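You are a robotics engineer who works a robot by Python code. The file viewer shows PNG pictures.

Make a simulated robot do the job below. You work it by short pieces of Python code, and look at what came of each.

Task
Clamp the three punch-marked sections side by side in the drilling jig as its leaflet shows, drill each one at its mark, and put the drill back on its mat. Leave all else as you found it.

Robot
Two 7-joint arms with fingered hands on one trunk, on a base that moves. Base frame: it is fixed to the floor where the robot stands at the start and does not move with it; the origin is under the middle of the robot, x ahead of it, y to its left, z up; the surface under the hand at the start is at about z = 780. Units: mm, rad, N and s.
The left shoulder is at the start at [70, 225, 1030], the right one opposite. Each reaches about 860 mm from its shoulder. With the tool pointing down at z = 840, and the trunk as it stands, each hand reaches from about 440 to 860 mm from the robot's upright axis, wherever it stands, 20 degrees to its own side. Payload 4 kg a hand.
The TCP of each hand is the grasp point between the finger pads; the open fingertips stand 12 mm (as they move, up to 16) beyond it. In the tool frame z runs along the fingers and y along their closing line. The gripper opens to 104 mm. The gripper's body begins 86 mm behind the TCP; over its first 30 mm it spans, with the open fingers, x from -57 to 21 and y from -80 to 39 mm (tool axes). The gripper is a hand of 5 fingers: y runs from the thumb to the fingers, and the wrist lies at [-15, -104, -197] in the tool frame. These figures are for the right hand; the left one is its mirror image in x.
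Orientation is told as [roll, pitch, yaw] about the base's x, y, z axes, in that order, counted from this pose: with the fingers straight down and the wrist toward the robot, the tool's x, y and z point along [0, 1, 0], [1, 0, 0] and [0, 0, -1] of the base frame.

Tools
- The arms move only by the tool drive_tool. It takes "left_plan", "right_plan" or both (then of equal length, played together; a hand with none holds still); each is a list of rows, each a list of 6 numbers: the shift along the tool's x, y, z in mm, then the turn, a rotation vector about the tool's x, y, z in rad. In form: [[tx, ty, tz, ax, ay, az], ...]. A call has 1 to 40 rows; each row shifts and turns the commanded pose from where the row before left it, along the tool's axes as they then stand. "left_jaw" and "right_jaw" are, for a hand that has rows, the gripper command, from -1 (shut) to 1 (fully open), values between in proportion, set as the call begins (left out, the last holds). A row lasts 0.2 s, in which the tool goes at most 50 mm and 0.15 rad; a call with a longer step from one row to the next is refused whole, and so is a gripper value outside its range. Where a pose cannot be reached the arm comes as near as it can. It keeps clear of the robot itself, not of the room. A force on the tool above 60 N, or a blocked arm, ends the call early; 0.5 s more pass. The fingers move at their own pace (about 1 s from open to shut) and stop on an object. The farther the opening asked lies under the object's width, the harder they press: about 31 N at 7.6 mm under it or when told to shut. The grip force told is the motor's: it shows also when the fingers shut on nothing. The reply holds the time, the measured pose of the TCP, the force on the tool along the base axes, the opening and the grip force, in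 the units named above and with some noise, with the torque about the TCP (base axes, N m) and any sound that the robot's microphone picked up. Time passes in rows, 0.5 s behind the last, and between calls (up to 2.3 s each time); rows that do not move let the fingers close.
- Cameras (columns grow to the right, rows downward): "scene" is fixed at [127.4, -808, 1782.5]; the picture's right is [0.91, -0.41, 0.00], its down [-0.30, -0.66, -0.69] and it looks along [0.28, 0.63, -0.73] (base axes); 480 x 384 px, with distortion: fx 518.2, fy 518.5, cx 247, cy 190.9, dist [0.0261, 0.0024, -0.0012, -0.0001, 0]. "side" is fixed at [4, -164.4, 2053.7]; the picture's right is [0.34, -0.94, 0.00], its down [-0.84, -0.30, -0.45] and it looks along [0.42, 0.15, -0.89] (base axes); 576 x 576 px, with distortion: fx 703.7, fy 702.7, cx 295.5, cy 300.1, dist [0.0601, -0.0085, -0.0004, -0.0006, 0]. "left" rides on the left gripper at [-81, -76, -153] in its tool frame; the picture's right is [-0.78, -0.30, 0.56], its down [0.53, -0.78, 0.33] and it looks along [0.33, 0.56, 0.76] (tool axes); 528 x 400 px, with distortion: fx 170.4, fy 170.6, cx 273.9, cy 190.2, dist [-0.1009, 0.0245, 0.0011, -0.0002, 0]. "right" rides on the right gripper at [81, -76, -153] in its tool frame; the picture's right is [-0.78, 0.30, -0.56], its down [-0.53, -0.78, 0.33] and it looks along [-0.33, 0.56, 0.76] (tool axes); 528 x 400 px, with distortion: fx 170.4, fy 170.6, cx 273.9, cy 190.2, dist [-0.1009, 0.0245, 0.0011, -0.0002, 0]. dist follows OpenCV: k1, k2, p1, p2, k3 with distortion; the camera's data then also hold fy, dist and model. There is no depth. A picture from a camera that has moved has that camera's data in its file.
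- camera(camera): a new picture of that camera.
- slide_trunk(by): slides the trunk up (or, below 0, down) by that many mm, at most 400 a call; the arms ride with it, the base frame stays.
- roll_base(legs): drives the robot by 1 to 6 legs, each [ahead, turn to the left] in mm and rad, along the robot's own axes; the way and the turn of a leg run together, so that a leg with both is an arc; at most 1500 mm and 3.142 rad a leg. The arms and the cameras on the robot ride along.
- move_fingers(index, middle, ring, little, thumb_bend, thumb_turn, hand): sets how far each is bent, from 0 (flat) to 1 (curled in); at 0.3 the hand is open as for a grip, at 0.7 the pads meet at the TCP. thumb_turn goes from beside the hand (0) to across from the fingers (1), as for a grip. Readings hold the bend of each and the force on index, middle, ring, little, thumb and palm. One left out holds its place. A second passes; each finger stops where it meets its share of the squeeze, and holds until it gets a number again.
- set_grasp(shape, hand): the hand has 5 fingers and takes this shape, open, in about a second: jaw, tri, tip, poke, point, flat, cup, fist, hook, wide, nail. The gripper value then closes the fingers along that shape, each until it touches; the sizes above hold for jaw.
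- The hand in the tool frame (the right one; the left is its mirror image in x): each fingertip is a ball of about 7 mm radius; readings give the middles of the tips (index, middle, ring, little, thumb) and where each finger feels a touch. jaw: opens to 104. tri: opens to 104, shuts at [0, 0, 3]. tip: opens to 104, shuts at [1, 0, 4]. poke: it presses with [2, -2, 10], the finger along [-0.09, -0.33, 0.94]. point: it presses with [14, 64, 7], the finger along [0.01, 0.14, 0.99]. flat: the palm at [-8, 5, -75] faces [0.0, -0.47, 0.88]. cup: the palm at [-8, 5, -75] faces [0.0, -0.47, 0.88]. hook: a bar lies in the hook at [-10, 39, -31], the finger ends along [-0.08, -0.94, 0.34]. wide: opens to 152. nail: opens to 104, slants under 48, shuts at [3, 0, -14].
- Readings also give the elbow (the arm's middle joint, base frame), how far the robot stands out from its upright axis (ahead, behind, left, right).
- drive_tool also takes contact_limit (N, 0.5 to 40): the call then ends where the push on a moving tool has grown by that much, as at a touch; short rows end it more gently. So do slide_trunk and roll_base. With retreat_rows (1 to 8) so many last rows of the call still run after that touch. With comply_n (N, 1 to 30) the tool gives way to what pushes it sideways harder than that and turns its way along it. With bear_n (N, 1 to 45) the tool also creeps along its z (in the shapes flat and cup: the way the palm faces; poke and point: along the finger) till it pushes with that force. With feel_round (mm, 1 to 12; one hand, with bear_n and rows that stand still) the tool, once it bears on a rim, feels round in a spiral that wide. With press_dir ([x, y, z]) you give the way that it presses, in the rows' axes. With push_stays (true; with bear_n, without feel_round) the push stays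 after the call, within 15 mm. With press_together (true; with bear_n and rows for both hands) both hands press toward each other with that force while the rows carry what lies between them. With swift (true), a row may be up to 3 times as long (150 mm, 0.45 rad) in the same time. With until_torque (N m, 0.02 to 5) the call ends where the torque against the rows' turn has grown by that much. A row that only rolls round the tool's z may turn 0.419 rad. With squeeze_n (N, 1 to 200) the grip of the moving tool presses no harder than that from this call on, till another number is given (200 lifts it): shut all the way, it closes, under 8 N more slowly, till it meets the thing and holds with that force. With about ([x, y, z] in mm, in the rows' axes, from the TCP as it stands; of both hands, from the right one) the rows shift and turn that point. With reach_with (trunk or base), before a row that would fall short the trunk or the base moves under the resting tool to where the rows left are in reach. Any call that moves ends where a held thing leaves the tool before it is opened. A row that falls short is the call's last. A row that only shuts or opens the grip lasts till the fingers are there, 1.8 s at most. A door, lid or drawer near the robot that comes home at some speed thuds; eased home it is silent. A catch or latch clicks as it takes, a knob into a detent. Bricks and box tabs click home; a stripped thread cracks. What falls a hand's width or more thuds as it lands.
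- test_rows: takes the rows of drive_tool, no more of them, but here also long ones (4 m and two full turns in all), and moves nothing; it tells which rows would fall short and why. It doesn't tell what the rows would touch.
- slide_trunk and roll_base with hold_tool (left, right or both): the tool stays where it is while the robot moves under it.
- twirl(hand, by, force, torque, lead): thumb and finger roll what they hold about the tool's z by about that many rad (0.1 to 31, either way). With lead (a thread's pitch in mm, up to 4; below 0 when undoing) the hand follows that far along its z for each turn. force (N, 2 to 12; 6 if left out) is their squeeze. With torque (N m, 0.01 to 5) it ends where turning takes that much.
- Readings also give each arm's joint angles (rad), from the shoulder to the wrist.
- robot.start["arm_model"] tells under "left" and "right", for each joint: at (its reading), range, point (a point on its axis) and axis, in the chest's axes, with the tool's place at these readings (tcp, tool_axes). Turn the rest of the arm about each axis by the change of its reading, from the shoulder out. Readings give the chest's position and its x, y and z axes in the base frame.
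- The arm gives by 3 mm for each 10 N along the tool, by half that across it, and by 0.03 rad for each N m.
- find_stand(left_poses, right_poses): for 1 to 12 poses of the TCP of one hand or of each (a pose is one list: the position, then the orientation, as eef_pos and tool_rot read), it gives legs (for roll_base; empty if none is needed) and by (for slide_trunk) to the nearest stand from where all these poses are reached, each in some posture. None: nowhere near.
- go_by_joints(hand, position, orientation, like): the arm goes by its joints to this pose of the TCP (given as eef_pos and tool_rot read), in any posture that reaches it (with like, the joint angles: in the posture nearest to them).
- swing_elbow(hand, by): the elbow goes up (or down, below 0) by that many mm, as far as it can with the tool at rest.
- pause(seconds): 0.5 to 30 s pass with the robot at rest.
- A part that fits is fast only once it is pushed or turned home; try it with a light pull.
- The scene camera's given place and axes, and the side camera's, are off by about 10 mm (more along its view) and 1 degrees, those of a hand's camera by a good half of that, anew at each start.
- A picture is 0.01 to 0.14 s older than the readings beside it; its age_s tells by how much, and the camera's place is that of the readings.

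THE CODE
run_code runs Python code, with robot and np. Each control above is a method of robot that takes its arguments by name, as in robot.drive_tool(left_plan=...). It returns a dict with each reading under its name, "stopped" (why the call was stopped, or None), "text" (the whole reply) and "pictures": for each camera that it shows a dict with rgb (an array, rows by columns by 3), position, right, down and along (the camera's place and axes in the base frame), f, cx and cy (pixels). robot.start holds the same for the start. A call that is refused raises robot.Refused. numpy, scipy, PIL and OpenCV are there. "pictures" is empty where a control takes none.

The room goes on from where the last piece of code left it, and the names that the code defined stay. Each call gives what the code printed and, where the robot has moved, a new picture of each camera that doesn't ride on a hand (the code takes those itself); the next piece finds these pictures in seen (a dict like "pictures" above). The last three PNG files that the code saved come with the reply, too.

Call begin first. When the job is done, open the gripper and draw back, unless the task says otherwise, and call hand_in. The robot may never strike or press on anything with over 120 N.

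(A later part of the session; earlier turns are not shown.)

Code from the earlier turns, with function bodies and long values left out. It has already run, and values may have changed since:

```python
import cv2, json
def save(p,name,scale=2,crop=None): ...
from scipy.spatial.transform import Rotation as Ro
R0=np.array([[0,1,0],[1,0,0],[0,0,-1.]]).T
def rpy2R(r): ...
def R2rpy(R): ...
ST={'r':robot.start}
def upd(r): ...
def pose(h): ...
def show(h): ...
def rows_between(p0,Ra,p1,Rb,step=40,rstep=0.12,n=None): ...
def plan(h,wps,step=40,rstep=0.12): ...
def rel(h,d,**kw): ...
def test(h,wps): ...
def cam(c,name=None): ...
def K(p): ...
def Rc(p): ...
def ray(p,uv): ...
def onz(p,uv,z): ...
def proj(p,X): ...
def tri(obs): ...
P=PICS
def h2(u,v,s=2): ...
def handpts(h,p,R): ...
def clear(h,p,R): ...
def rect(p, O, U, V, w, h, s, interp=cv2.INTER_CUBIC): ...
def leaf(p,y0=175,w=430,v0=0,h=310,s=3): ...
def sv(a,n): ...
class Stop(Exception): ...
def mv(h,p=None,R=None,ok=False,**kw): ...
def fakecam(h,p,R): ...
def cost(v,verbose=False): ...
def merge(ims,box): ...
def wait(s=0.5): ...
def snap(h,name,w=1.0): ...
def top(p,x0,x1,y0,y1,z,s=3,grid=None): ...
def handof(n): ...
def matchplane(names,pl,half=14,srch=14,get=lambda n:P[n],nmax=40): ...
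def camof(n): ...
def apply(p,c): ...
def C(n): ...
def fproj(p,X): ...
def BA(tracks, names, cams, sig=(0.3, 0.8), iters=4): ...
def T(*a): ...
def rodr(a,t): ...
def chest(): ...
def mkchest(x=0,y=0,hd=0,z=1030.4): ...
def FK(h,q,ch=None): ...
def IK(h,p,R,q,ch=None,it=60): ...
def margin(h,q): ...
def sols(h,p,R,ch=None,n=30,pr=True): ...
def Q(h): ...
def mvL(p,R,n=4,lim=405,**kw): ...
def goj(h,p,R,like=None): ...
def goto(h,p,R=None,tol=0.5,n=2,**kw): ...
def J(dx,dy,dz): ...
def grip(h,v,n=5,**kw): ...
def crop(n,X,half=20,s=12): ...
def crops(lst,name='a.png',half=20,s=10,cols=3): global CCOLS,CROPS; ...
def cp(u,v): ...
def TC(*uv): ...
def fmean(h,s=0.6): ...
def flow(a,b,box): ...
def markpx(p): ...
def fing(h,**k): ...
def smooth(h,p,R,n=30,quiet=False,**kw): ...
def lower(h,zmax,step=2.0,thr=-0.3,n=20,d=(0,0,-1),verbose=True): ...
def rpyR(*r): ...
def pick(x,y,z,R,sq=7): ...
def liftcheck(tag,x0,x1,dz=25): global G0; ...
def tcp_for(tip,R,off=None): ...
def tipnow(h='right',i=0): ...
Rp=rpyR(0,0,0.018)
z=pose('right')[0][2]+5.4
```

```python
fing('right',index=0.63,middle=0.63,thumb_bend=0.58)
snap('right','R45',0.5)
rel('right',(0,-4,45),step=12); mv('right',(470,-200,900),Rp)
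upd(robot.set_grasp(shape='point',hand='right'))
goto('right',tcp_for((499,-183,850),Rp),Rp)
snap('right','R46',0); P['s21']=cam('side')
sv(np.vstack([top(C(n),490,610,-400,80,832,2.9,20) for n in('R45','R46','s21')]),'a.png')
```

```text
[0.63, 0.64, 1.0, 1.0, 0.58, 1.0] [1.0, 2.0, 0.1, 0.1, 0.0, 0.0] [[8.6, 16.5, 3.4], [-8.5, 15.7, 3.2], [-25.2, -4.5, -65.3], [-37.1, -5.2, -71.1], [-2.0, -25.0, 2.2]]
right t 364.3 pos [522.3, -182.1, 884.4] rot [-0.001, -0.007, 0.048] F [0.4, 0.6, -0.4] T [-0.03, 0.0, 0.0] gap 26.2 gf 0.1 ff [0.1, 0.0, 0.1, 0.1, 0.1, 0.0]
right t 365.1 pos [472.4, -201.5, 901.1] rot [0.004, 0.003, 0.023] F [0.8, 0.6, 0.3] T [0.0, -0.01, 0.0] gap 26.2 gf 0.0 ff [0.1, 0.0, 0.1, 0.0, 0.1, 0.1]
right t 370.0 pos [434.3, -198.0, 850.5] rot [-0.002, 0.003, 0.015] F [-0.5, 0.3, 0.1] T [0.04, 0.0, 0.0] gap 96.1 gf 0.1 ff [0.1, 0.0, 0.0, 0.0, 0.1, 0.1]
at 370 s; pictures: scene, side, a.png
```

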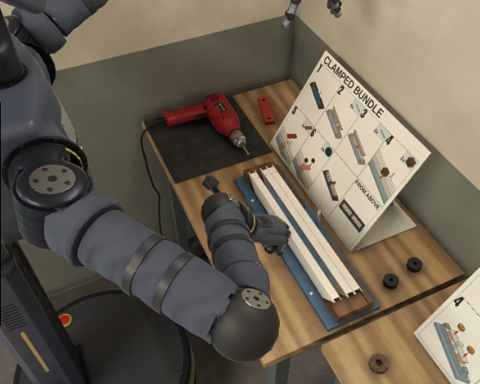

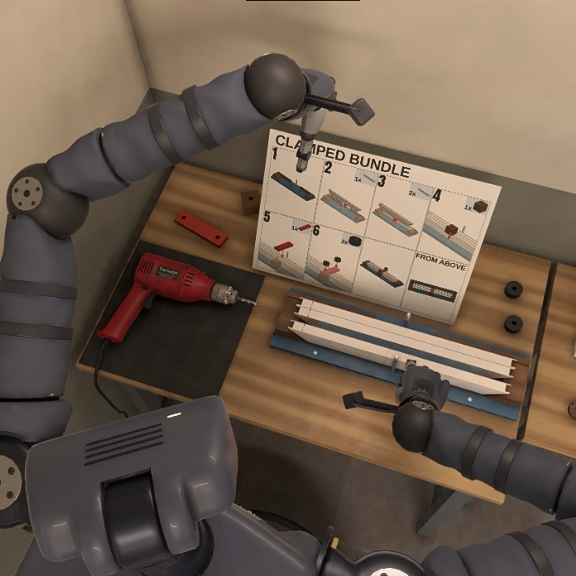

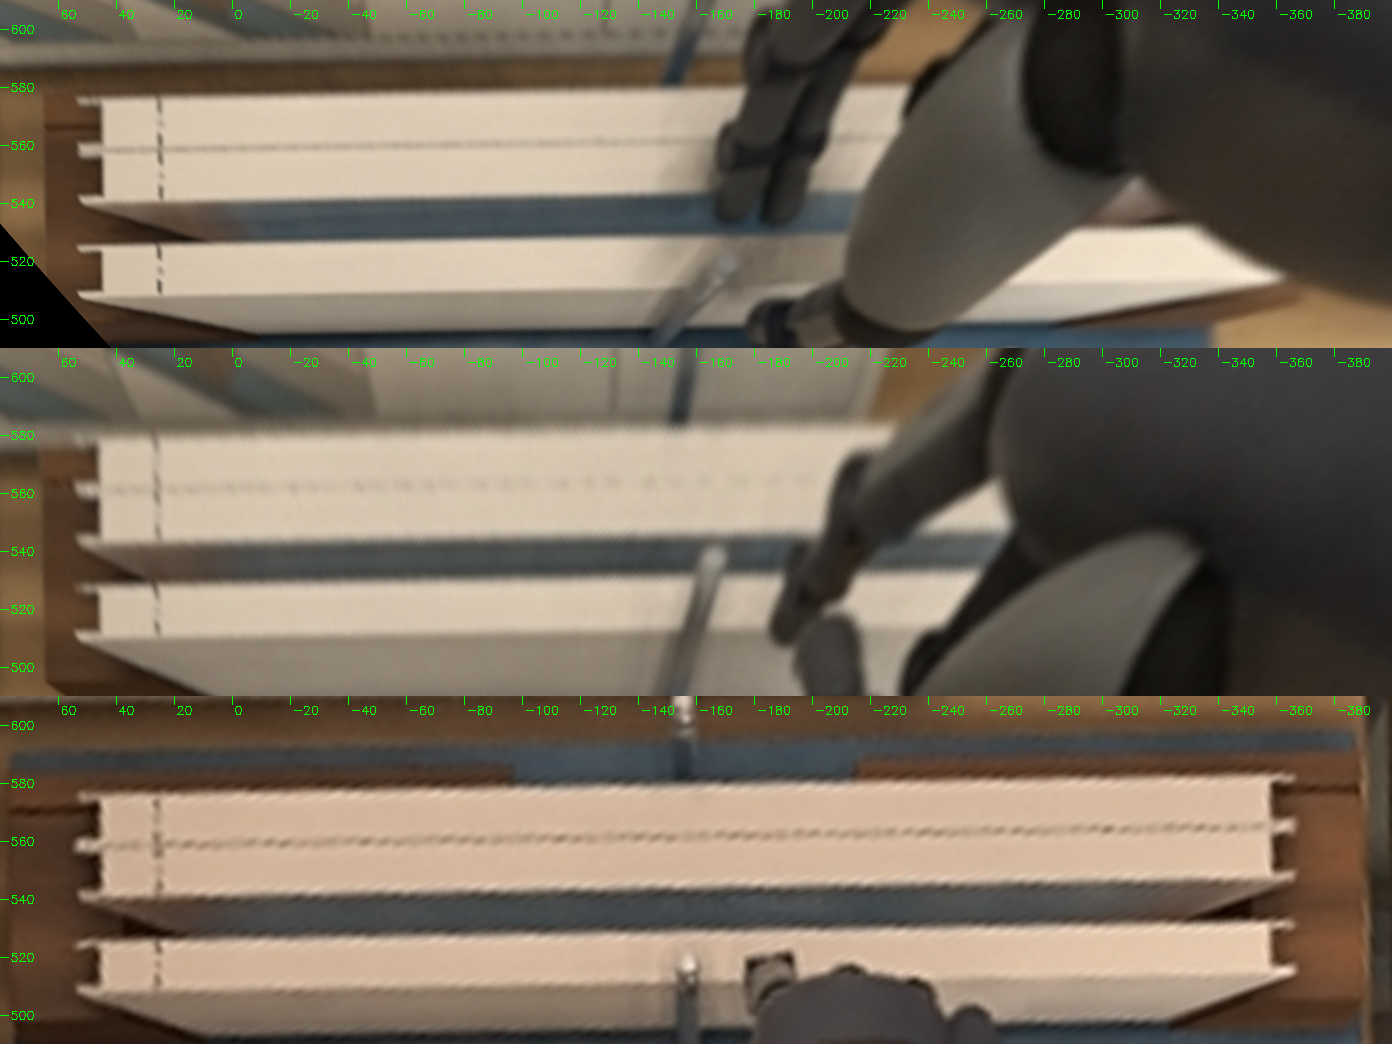

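```python
mv('right',tcp_for((499,-182,809),Rp),Rp,step=6,contact_limit=3); print(tipnow())
r=mv('right',tcp_for((524.5,-181.5,809),Rp),Rp,step=3,contact_limit=3,ok=True); print(tipnow())
snap('right','R47',0.5); show('right')
rel('right',(-8,-3,0),quiet=True); rel('right',(0,0,75))
mv('right',(450,-330,950),Rp)
snap('right','R48',1); P['s22']=cam('side'); snap('left','L9',0)
sv(np.vstack([top(C(n),490,610,-400,80,832,2.9,20) for n in('R48','s22','L9')]),'a.png')
```

```text
right t 372.1 pos [435.3, -198.2, 808.2] rot [0.002, -0.005, 0.02] F [-0.4, -0.4, -0.3] T [0.03, 0.01, -0.01] gap 96.1 gf 0.0 ff [0.0, 0.0, 0.1, 0.0, 0.0, 0.0]
[ 497.801 -182.647  808.443]
right t 374.2 pos [459.0, -196.0, 811.0] rot [-0.002, 0.0, 0.023] F [-2.2, -0.4, 0.7] T [0.0, -0.01, 0.03] gap 96.1 gf 0.0 ff [2.2, 0.0, 0.1, 0.0, 0.0, 0.0]
  > right_touch: [[10.6, 66.6, -2.5], -, -, -, -]
[ 518.258 -180.436  809.372]
right t 374.7 pos [459.2, -196.0, 811.0] rot [-0.002, 0.0, 0.023] F [-2.5, 0.4, 0.1] T [0.01, 0.02, 0.03] gap 96.1 gf 0.1 ff [2.6, 0.0, 0.0, 0.0, 0.0, 0.0]
  > right_touch: [[10.6, 66.9, -1.8], -, -, -, -]
right t 376.3 pos [453.1, -199.9, 887.5] rot [-0.005, -0.002, 0.022] F [-0.2, -0.5, -0.6] T [-0.03, -0.01, 0.0] gap 0.0 gf 0.0 ff [0.0, 0.1, 0.1, 0.0, 0.0, 0.0]
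right t 377.7 pos [452.5, -326.3, 948.0] rot [0.003, 0.003, 0.016] F [0.5, -0.2, -0.8] T [-0.02, 0.02, 0.0] gap 95.8 gf 0.0 ff [0.1, 0.0, 0.1, 0.0, 0.0, 0.0]
at 379 s; pictures: scene, side, a.png
```

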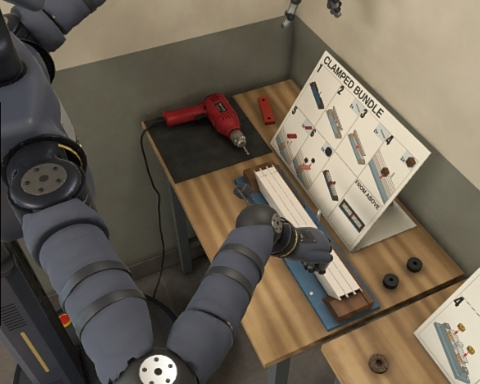

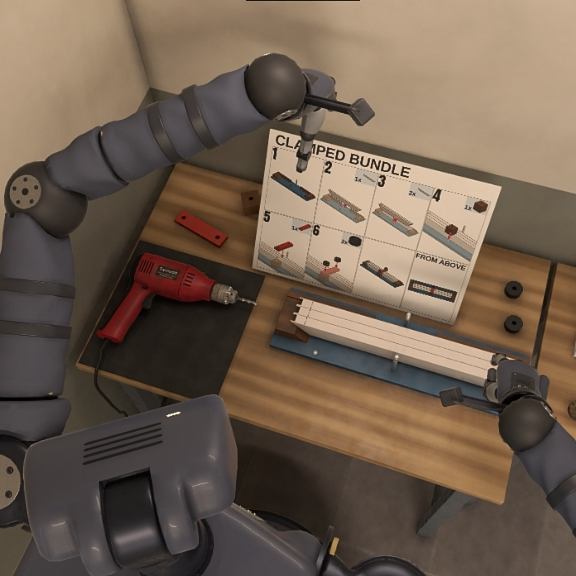

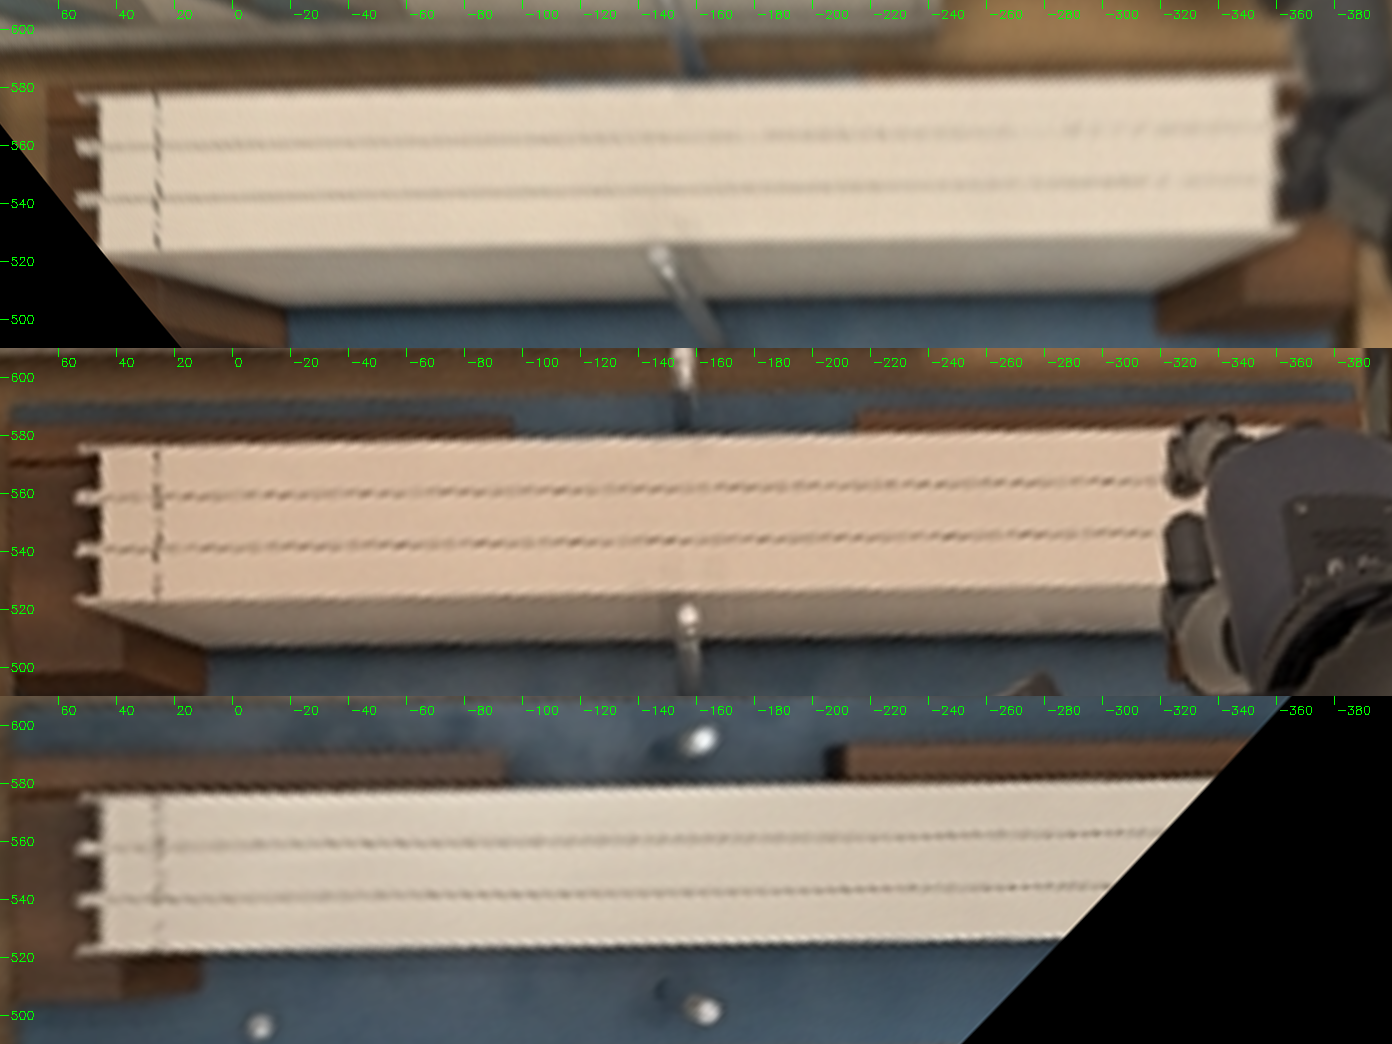

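```python
print(ST['r']['chest position'],ST['r']['robot x, y, heading'],ST['r']['stands out'])
for ch in (mkchest(70,0,0.4,1200),mkchest(70,0,0.4,1100),mkchest(100,0,0.3,1150)):
    print('--',ch[0])
    for nm,p_,r_ in [('block',(767,229,812),(0,0,0.6)),('strap',(685,310,790),(0,0,-0.3)),('strap180',(685,310,790),(0,0,2.85)),('drill',(540,320,800),(0,0,0)),('put',(505,-157,825),(0,0,1.57)),('nut',(750,-340,800),(0,0,0))]:
        print(nm,end=' '); S=sols('right',p_,r_,ch,n=14,pr=False); S=[q for q in S if q[4]>0 and q[5]<0 and q[0]>0.5 and q[2]<0]
        print(S[0].round(2),round(margin('right',S[0]),2),FK('right',S[0],ch)[2][3].round()) if S else print('none')
sv(np.hstack([top(C('s22'),640,840,170,420,z,2.6,20) for z in(786,820)]),'a.png')
```

```text
[-0.0, 0.5, 1206.6] [0.6, 3.1, 0.0] [725.0, 270.0, 373.0, 620.0]
-- [  70    0 1200]
block [ 1.29  0.16 -1.71  0.78  1.08 -0.7   0.7 ] 0.56 [ 526.  -88. 1108.]
strap none
strap180 none
drill [ 1.38 -0.23 -2.02  1.09  0.93 -1.33  2.  ] 0.17 [ 470.   27. 1131.]
put [ 1.88  1.56 -2.52  2.09  1.86 -0.54 -1.01] 0.05 [ 369. -476. 1189.]
nut [ 1.36  1.41 -1.99  1.47  0.92 -0.45  1.01] 0.58 [ 411. -450. 1177.]
-- [  70    0 1100]
block [ 1.38  0.25 -1.51  0.98  1.03 -0.94  0.68] 0.65 [ 540. -113. 1041.]
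strap [ 1.51 -0.35 -2.16  0.49  1.38 -1.27  1.69] 0.05 [ 451.   57. 1071.]
strap180 none
drill [ 1.13 -0.15 -1.34  1.27  0.41 -1.77  1.62] 0.24 [467.  -3. 966.]
put none
nut [ 0.57  1.54 -0.86  1.62  1.1  -0.74  0.72] 0.89 [ 373. -474. 1086.]
-- [ 100    0 1150]
block [ 1.69 -0.1  -2.5   0.91  1.77 -0.43  0.86] 0.07 [ 533.  -56. 1172.]
strap none
strap180 none
drill [ 1.07 -0.29 -1.47  1.14  0.4  -1.66  1.67] 0.11 [ 461.   -5. 1003.]
put [ 1.8   1.53 -2.28  2.22  1.78 -0.67 -0.84] 0.28 [ 361. -499. 1144.]
nut none
at 379 s; pictures: a.png
```

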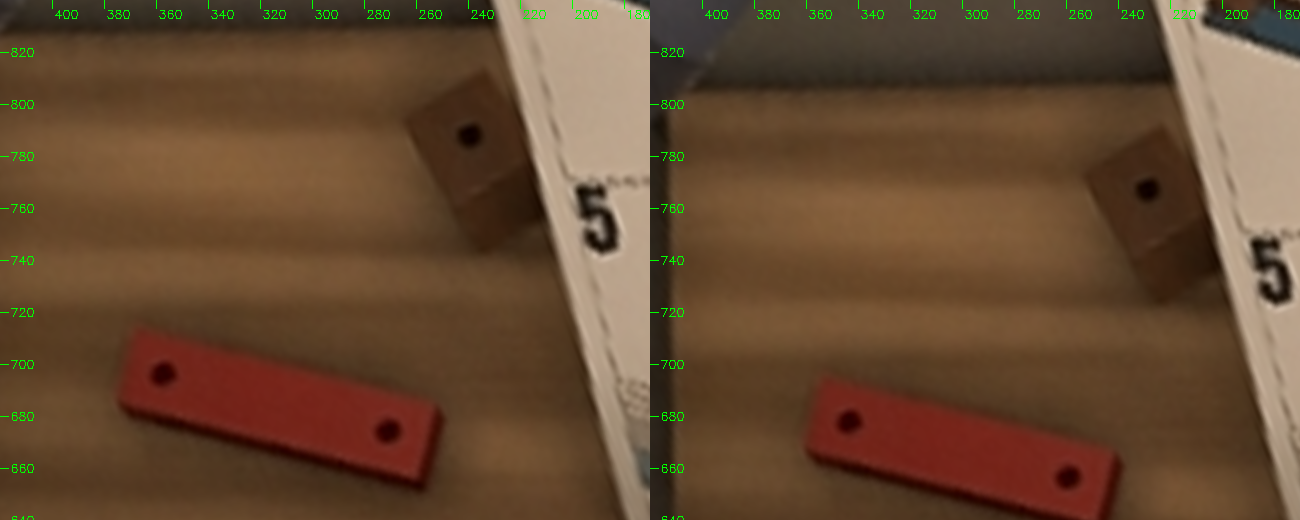

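```python
ch=mkchest(90,0,0.55,1130)
for nm,p_,r_ in [('block',(767,229,812),(0,0,0.6)),('strap',(685,314,790),(0,0,-0.25)),('drill',(540,320,800),(0,0,0)),('put',(505,-157,825),(0,0,1.57)),('put0',(505,-157,825),(0,0,0)),('putS',(550,-157,840),(0,0,1.57)),('putS-',(550,-157,840),(0,0,-1.57)),('nut',(750,-340,800),(0,0,0))]:
    print(nm,end=' '); S=sols('right',p_,r_,ch,n=20,pr=False); S=[q for q in S if q[5]<0 and q[0]>0.3 and q[2]<0]
    print(S[0].round(2),round(margin('right',S[0]),2),FK('right',S[0],ch)[2][3].round()) if S else print('none')
print(Q('left'),pose('left')[0])
for p_ in [(600,80,1280),(580,120,1280)]:
  for c in (mkchest(0,0,0,1130),mkchest(90,0,0,1130),mkchest(90,0,0.3,1130),ch):
    q,ok=IK('left',np.array(p_,float),rpyR(0,0,0.2),Q('left'),c); print(p_,ok,q.round(2),round(margin('left',q),2),FK('left',q,c)[2][3].round())
```

```text
block [ 1.17  0.5  -1.26  1.27  0.77 -1.07  0.78] 0.9 [ 577. -132. 1018.]
strap [ 1.08 -0.04 -1.09  0.92  0.24 -1.64  1.57] 0.36 [502.  25. 983.]
drill [ 1.54 -0.01 -1.96  1.44  1.01 -1.5   2.14] 0.39 [ 537.   35. 1113.]
put [ 0.36  2.01 -1.13  2.31  2.43 -0.36 -1.44] 0.2 [ 397. -436. 1248.]
put0 none
putS [ 1.91  1.97 -2.14  2.19  1.82 -1.   -0.93] 0.32 [ 343. -474. 1083.]
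putS- none
nut [ 0.44  1.82 -1.13  1.72  0.97 -0.39  1.1 ] 0.74 [ 420. -442. 1192.]
[ 1.963  0.3   -1.497  1.23   1.342 -1.485  0.934] [ 650.4   51.6 1229.9]
(600, 80, 1280) True [ 2.19  0.25 -1.45  1.08  1.42 -1.76  0.98] 0.25 [ 332.  288. 1321.]
(600, 80, 1280) True [ 2.25  0.39 -1.38  1.45  1.52 -1.88  1.22] 0.13 [ 402.  331. 1329.]
(600, 80, 1280) True [ 2.23  0.03 -1.34  1.16  1.52 -1.74  1.05] 0.27 [ 340.  303. 1336.]
(600, 80, 1280) True [ 2.26 -0.28 -1.27  0.86  1.53 -1.63  0.86] 0.12 [ 292.  259. 1332.]
(580, 120, 1280) True [ 2.2   0.39 -1.44  1.24  1.44 -1.78  0.99] 0.22 [ 321.  331. 1317.]
(580, 120, 1280) True [ 2.26  0.51 -1.37  1.57  1.56 -1.91  1.21] 0.1 [ 386.  369. 1323.]
(580, 120, 1280) True [ 2.22  0.17 -1.33  1.31  1.54 -1.75  1.06] 0.25 [ 327.  346. 1333.]
(580, 120, 1280) True [ 2.23 -0.13 -1.28  1.05  1.55 -1.65  0.9 ] 0.27 [ 280.  309. 1334.]
at 379 s; pictures: none, as the robot has not moved
```

```python
mv('right',(560,-130,1000),(0,0,0.6))
upd(robot.set_grasp(shape='tri',hand='right'))
mvL((630,40,1370),(0,-0.2,0.2),n=3)
upd(robot.slide_trunk(by=-75,hold_tool='right')); show('left'); print(ST['r']['left_elbow'],ST['r']['stands out'],ST['r']['chest position'])
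```

```text
right t 380.5 pos [557.4, -132.3, 1000.4] rot [-0.001, 0.002, 0.6] F [0.1, 0.1, 0.3] T [-0.01, 0.04, 0.01] gap 95.8 gf 0.0 ff [0.0, 0.0, 0.0, 0.0, 0.0, 0.0]
[356.5, 293.2, 1351.3] 360.0
[342.7, 274.7, 1378.3] 346.0
[334.2, 254.9, 1398.6] 327.0
left t 385.0 pos [631.0, 40.1, 1368.3] rot [-0.001, -0.203, 0.201] F [0.7, 0.0, -0.2] T [0.0, -0.04, 0.05] gap 103.8 gf 0.1 ff [0.0, 0.1, 0.1, 0.0, 0.0, 0.1]
left t 386.7 pos [631.2, 39.8, 1292.9] rot [-0.003, -0.203, 0.203] F [-0.2, -0.5, -0.2] T [-0.02, 0.03, 0.0] gap 103.8 gf 0.1 ff [0.0, 0.1, 0.0, 0.0, 0.0, 0.0]
[334.3, 256.7, 1322.9] [701.0, 270.0, 326.0, 523.0] [1.6, -0.6, 1128.0]
at 387 s; pictures: scene, side
```

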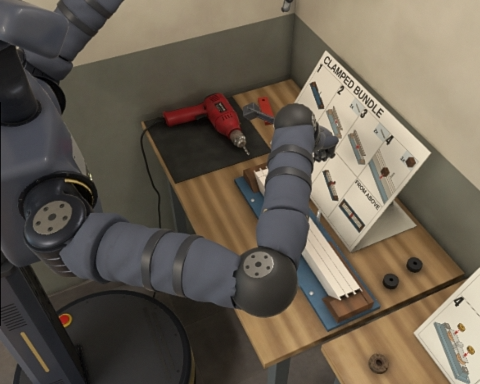

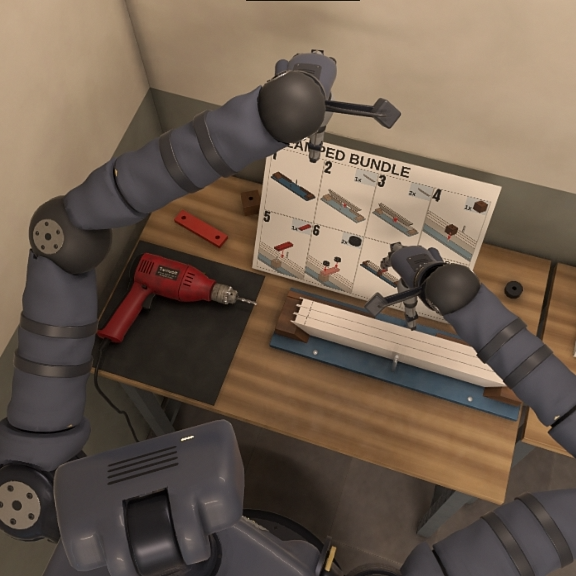

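```python
def base(legs,hold=None):
    a=dict(legs=legs); 
    if hold: a['hold_tool']=hold
    r=upd(robot.roll_base(**a)); print(r['robot x, y, heading'],r['chest position'],'Lelbow',r['left_elbow'],'Relbow',r['right_elbow'],r['left_eef_pos'],r['right_eef_pos'])
    if r['stopped']: raise Stop(r['stopped'])
    if r['left_elbow'][1]>340: raise Stop('left elbow near wall')
base([[45,0]],'both'); base([[45,0]],'both'); base([[0,0.3]],'both'); base([[0,0.25]],'both'); print(Q('left'),Q('right'))
```

```text
[46.9, -2.4, 0.0] [47.8, -1.2, 1128.3] Lelbow [371.1, 281.6, 1331.9] Relbow [331.7, -471.2, 1176.3] [631.5, 39.6, 1293.6] [559.9, -130.4, 1001.3]
[90.2, -0.4, 0.002] [89.2, 1.0, 1127.4] Lelbow [409.8, 297.6, 1332.3] Relbow [357.8, -488.6, 1174.5] [628.6, 41.7, 1294.7] [557.9, -130.2, 1000.6]
[89.2, 0.1, 0.306] [90.8, 0.1, 1128.8] Lelbow [347.3, 271.9, 1337.0] Relbow [377.4, -487.1, 1143.7] [629.7, 43.2, 1292.9] [558.8, -128.9, 1000.4]
[89.6, -4.2, 0.455] [90.6, 0.2, 1128.8] Lelbow [316.7, 249.1, 1330.7] Relbow [367.3, -482.6, 1119.5] [630.1, 41.4, 1293.4] [557.6, -128.7, 1000.9]
[ 2.246 -0.248 -1.279  0.965  1.33  -1.578  1.009] [ 1.82   1.717 -1.48   2.496  1.429 -1.286  0.667]
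at 396 s; pictures: scene, side
```

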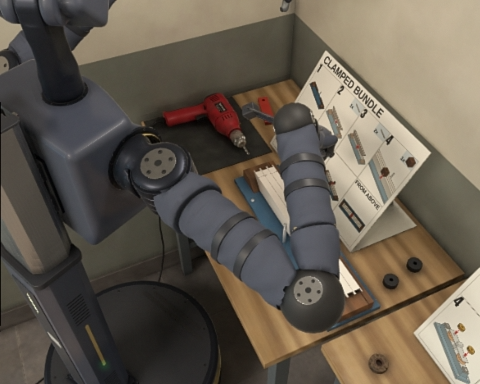

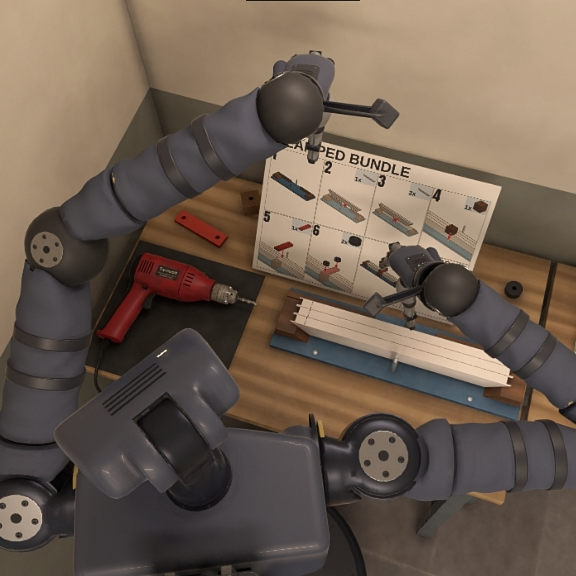

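```python
def Rt(yaw,lean=0,pitch=0):
    # yaw about z; lean: about the tool's y so that the wrist moves to +x of the tool; pitch as usual, about the turned axis
    return Ro.from_euler('z',yaw).as_matrix()@Ro.from_euler('y',pitch).as_matrix()@Ro.from_euler('x',-lean).as_matrix()@R0
Rb=Rt(0.51,0.4)
test('right',[((600,150,980),(0,0,0.5)),((680,250,930),Rt(0.4,0.3)),((750,232,870),Rb),((767,229,812),Rb)])
mv('right',(600,150,980),(0,0,0.5)); snap('right','R50')
mv('right',(680,250,930),Rt(0.4,0.3)); snap('right','R51'); print(Q('right'),ST['r']['right_elbow'])
save(P['R50'],'a.png',2);save(P['R51'],'b.png',2)
```

```text
every row is in reach
right fingertips at the last pose, as now bent (base frame): [[816.0, 263.0, 805.0], [825.0, 248.0, 811.0], [762.0, 223.0, 872.0], [766.0, 216.0, 883.0], [717.0, 199.0, 810.0]]
right t 398.7 pos [601.2, 146.9, 976.4] rot [0.001, 0.002, 0.502] F [0.2, -0.7, -0.1] T [-0.01, 0.0, 0.01] gap 104.1 gf 0.1 ff [0.1, 0.0, 0.0, 0.0, 0.1, 0.1]
right t 401.0 pos [679.2, 251.7, 930.7] rot [-0.3, 0.001, 0.394] F [-0.1, -0.4, -0.1] T [0.02, 0.03, 0.03] gap 104.1 gf 0.1 ff [0.0, 0.2, 0.0, 0.1, 0.0, 0.0]
[ 1.662  0.154 -1.719  1.332  0.983 -1.501  1.183] [558.4, -58.9, 1154.6]
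at 402 s; pictures: scene, side, a.png, b.png
```

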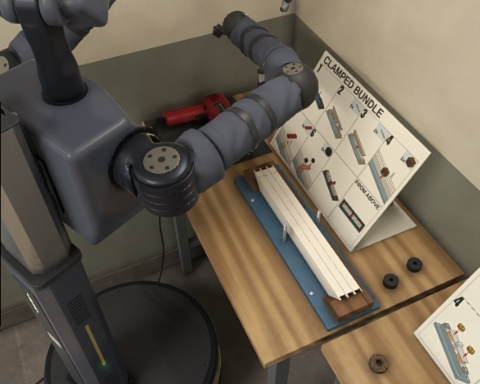

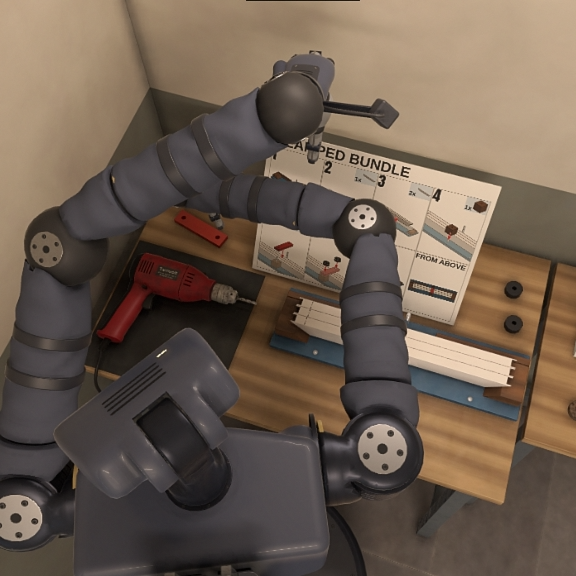

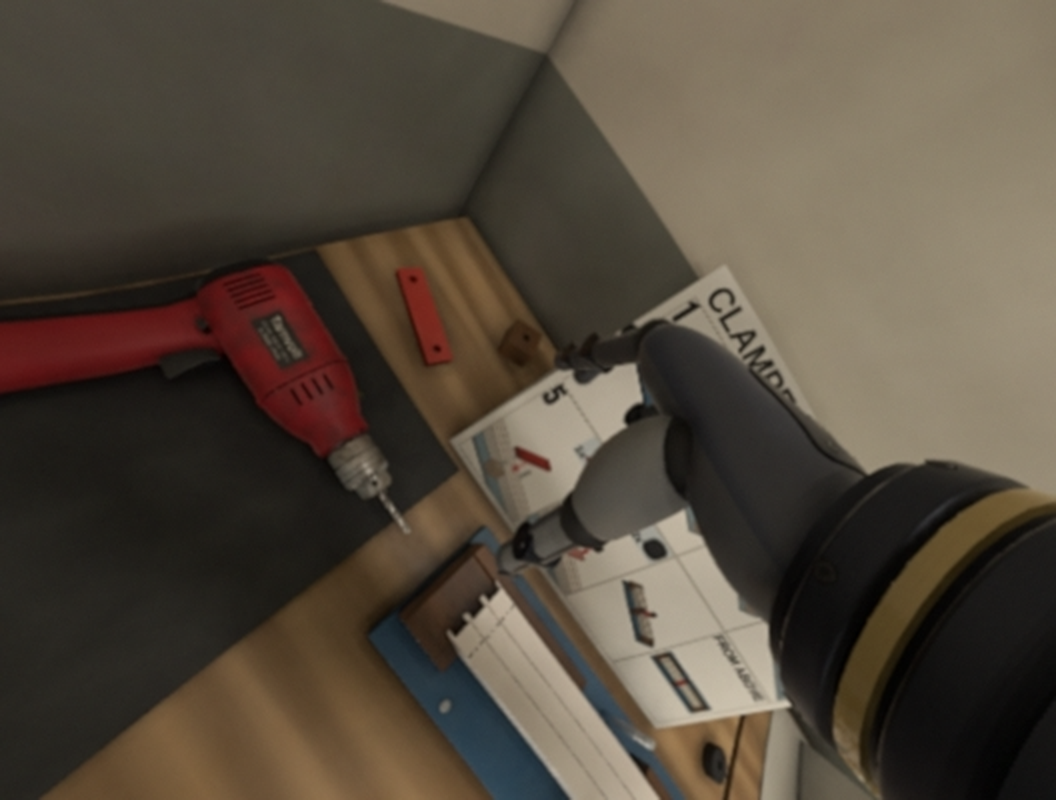

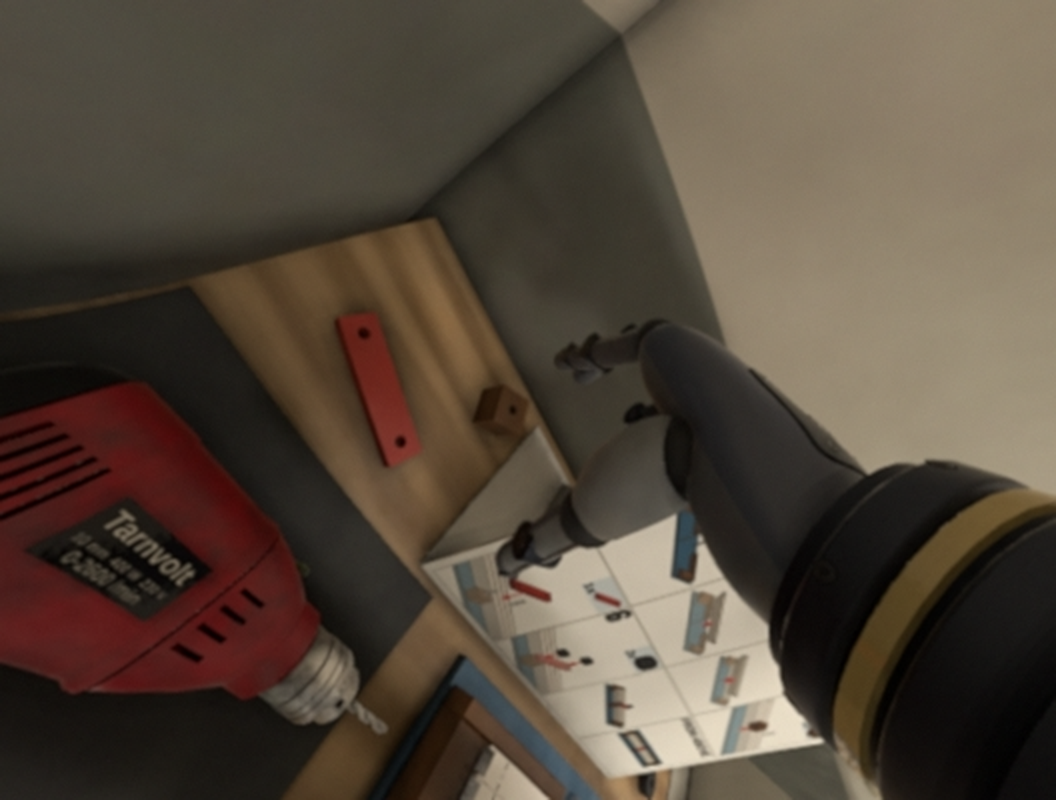

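```python
mv('right',(745,240,875),Rb,jaw=0.1,step=15,contact_limit=5); snap('right','R52')
print(ST['r']['right_fingertips'])
sv(np.hstack([top(C(n),720,820,180,280,820,4.6,10) for n in('R50','R51','R52')]),'a.png'); save(P['R52'],'b.png',2)
sv(np.hstack([top(C(n),640,730,240,390,788,4.4,10) for n in('R51','R52')]),'c.png')
```

```text
right t 406.0 pos [745.6, 241.4, 876.3] rot [-0.404, 0.0, 0.51] F [-0.3, 0.0, -0.4] T [0.02, -0.01, 0.02] gap 56.6 gf 0.1 ff [0.0, 0.1, 0.0, 0.1, 0.0, 0.0]
[[8.9, 36.3, 4.0], [-9.0, 36.5, 4.1], [-25.5, -7.0, -54.7], [-34.8, -8.1, -62.5], [-0.9, -35.6, 3.1]]
at 407 s; pictures: scene, side, a.png, b.png, c.png
```

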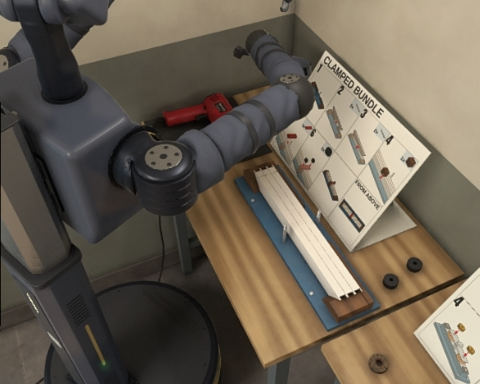

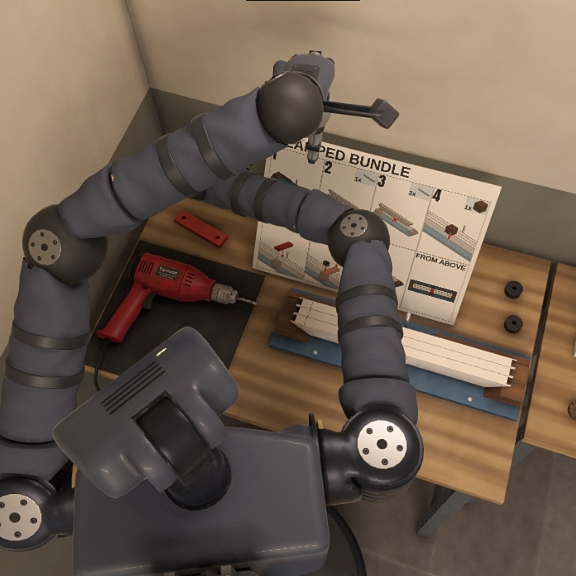

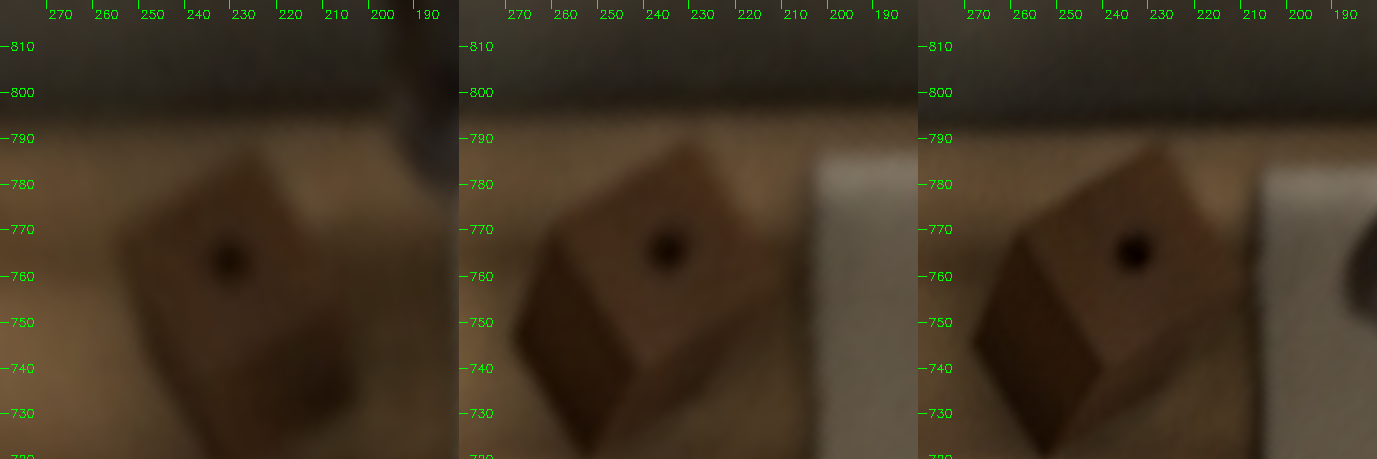

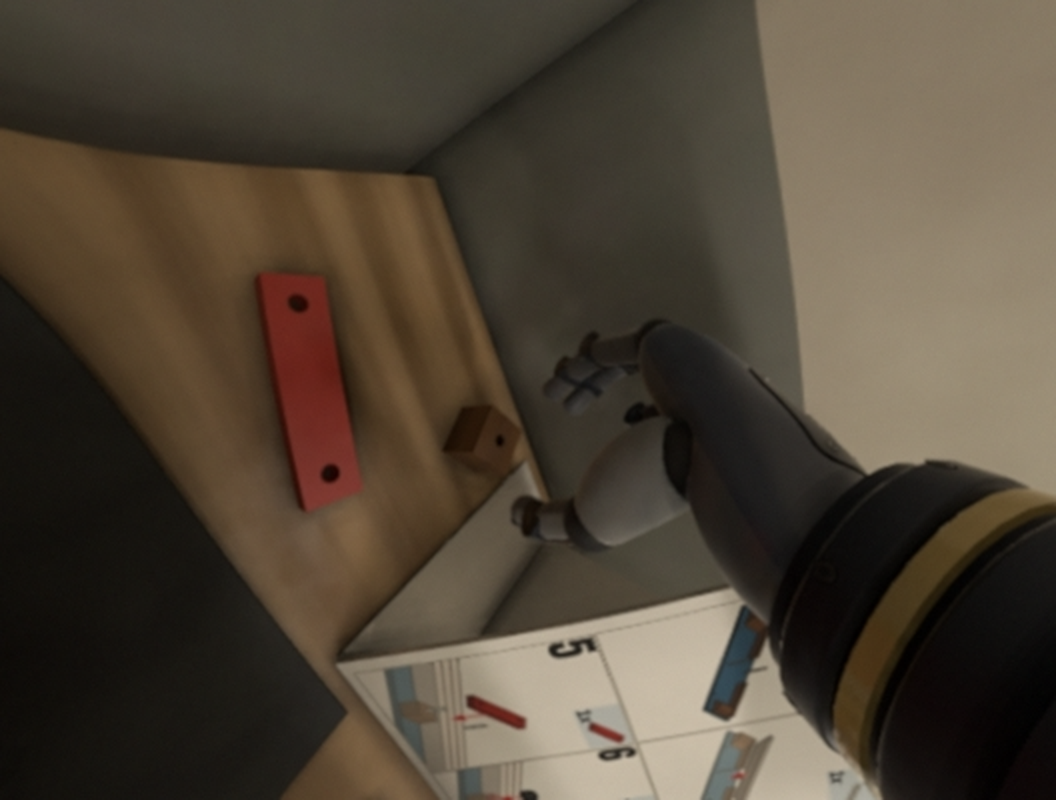

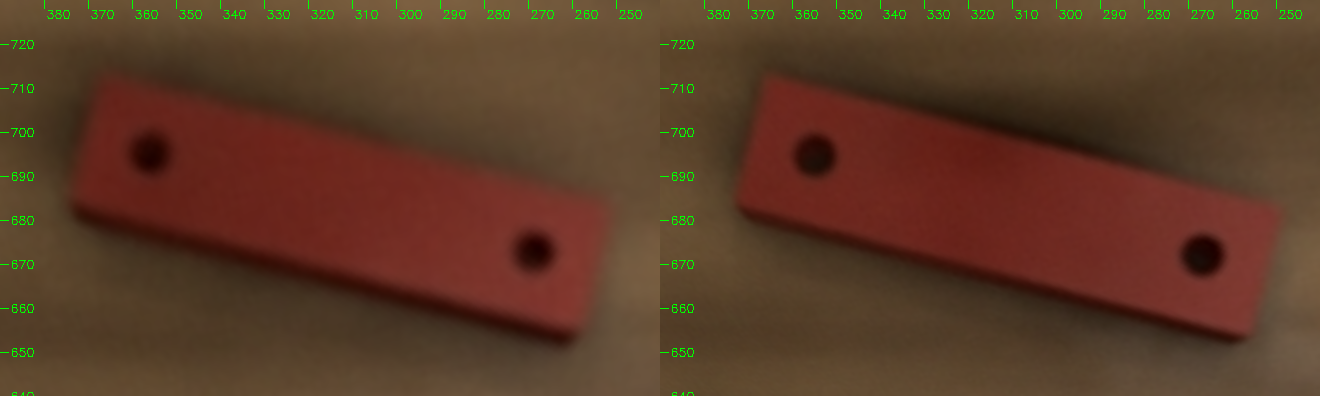

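```python
def blob(n,X,rad=4,dark=True,ch=None):
    p=C(n); u,v=proj(p,X)[0]; im=p['rgb'].astype(np.float32); g=im.mean(2) if ch is None else im[...,ch]
    if not dark: g=-g
    gs=cv2.GaussianBlur(g,(0,0),1.0); u0,v0=int(round(u)),int(round(v)); W=gs[v0-rad:v0+rad+1,u0-rad:u0+rad+1]; j,i=np.unravel_index(W.argmin(),W.shape); u0+=i-rad;v0+=j-rad
    R=rad+2; W=g[v0-R:v0+R+1,u0-R:u0+R+1]; yy,xx=np.mgrid[-R:R+1,-R:R+1]
    lo=W[R-1:R+2,R-1:R+2].min(); hi=np.median(W); w=np.clip((hi-W)/(hi-lo)-0.35,0,0.4)
    nl,lab=cv2.connectedComponents((w>0).astype(np.uint8)); w=w*(lab==lab[R,R])
    return np.array([u0+(w*xx).sum()/w.sum(),v0+(w*yy).sum()/w.sum()])
def triblob(names,X,**k):
    Y,e=tri([(C(n),blob(n,X,**k)) for n in names]); print(Y.round(1),[tuple(float(y) for y in x) for x in e]); return Y
BH=triblob(['R50','R51','R52','l0','s22','r0'],(766,231,820),rad=3,ch=0)
triblob(['R50','R51','R52'],(766,231,820),rad=3,ch=0)
S1=triblob(['R50','R51','R52','s22'],(695,356,788),rad=5,ch=0); S2=triblob(['R50','R51','R52','s22','l0'],(673,268,788),rad=5,ch=0); print(np.linalg.norm(S1-S2))
sv(np.hstack([(np.clip(top(C(n),720,820,180,280,BH[2],4.6,10).astype(float)*2,0,255)).astype(np.uint8) for n in('l0','R51','R52')]),'a.png')
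```

```text
[770.7 230.6 813.4] [(0.6, -0.1), (0.1, 0.6), (-0.4, -0.6), (-0.0, -0.1), (-0.1, 0.1), (-0.4, 0.1)]
[769.4 231.2 814.5] [(0.3, -0.3), (-0.0, 0.6), (-0.5, -0.5)]
[692.9 355.1 790.7] [(0.7, -0.1), (-0.2, 0.4), (-0.7, -0.8), (-0.2, 0.3)]
[670.6 268.7 791.4] [(0.5, -0.1), (-0.1, 0.6), (-0.6, -0.7), (-0.1, 0.1), (-0.0, -0.0)]
89.25735555952976
at 407 s; pictures: a.png
```

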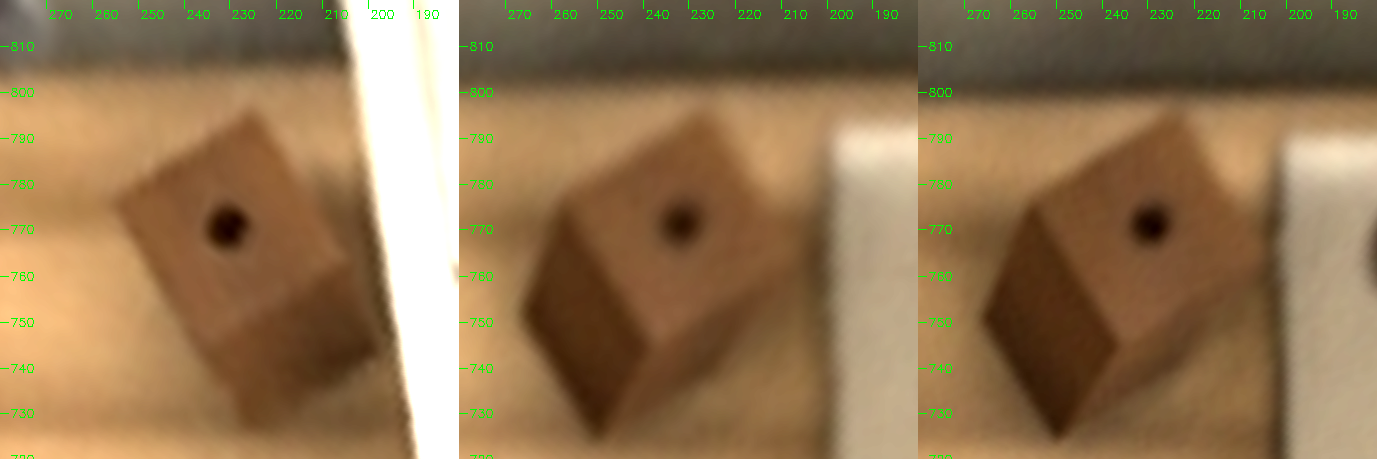

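```python
Rb=Rt(0.538,0.4)
pg=np.array([770.5,230.4,801])-Rb@np.array([0,0,3.5]); print(pg)
mv('right',pg+[0,3,32],Rb,jaw=-0.05,step=10,contact_limit=3)
goto('right',pg+[0,0,28],Rb)
mv('right',pg,Rb,step=6,contact_limit=3)
goto('right',pg,Rb)
grip('right',-1,9,squeeze_n=7)
snap('right','R53',0.5); G0=pose('right'); save(P['R53'],'a.png',2)
```

```text
[769.802 231.57  804.224]
right t 409.4 pos [770.6, 234.4, 836.0] rot [-0.395, 0.001, 0.541] F [-1.1, 0.1, 0.1] T [0.03, 0.03, 0.0] gap 49.1 gf 0.1 ff [0.1, 0.1, 0.1, 0.1, 0.1, 0.1]
right t 412.6 pos [770.7, 232.0, 833.1] rot [-0.394, 0.004, 0.545] F [0.4, 0.4, -0.7] T [0.02, 0.0, 0.01] gap 49.1 gf 0.1 ff [0.1, 0.0, 0.0, 0.0, 0.0, 0.0]
right t 414.2 pos [768.9, 230.9, 801.6] rot [-0.401, -0.003, 0.536] F [1.0, 0.5, 0.6] T [-0.01, -0.01, 0.0] gap 49.1 gf 0.0 ff [0.0, 0.0, 0.0, 0.0, 0.1, 0.0]
right t 416.7 pos [769.5, 232.0, 802.6] rot [-0.401, 0.001, 0.537] F [-0.7, 0.3, -0.5] T [0.01, -0.01, 0.0] gap 49.1 gf 0.0 ff [0.1, 0.1, 0.1, 0.0, 0.1, 0.0]
right t 419.5 pos [769.7, 232.0, 802.2] rot [-0.401, -0.001, 0.537] F [0.3, -0.2, 0.3] T [-0.02, 0.0, 0.0] gap 33.0 gf 7.1 ff [3.0, 3.9, 0.1, 0.1, 7.0, 0.0]
  > right_touch: [[9.0, 17.7, 4.1], [-7.9, 17.8, 3.8], -, -, [0.0, -19.8, 3.8]]
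[0.58, 0.58, 1.0, 1.0, 0.57, 1.0] [[9.3, 23.2, 4.4], [-8.6, 23.3, 3.5], [-25.7, -5.4, -65.4], [-35.9, -5.5, -71.6], [0.9, -26.4, 2.8]]
at 420 s; pictures: scene, side, a.png
```

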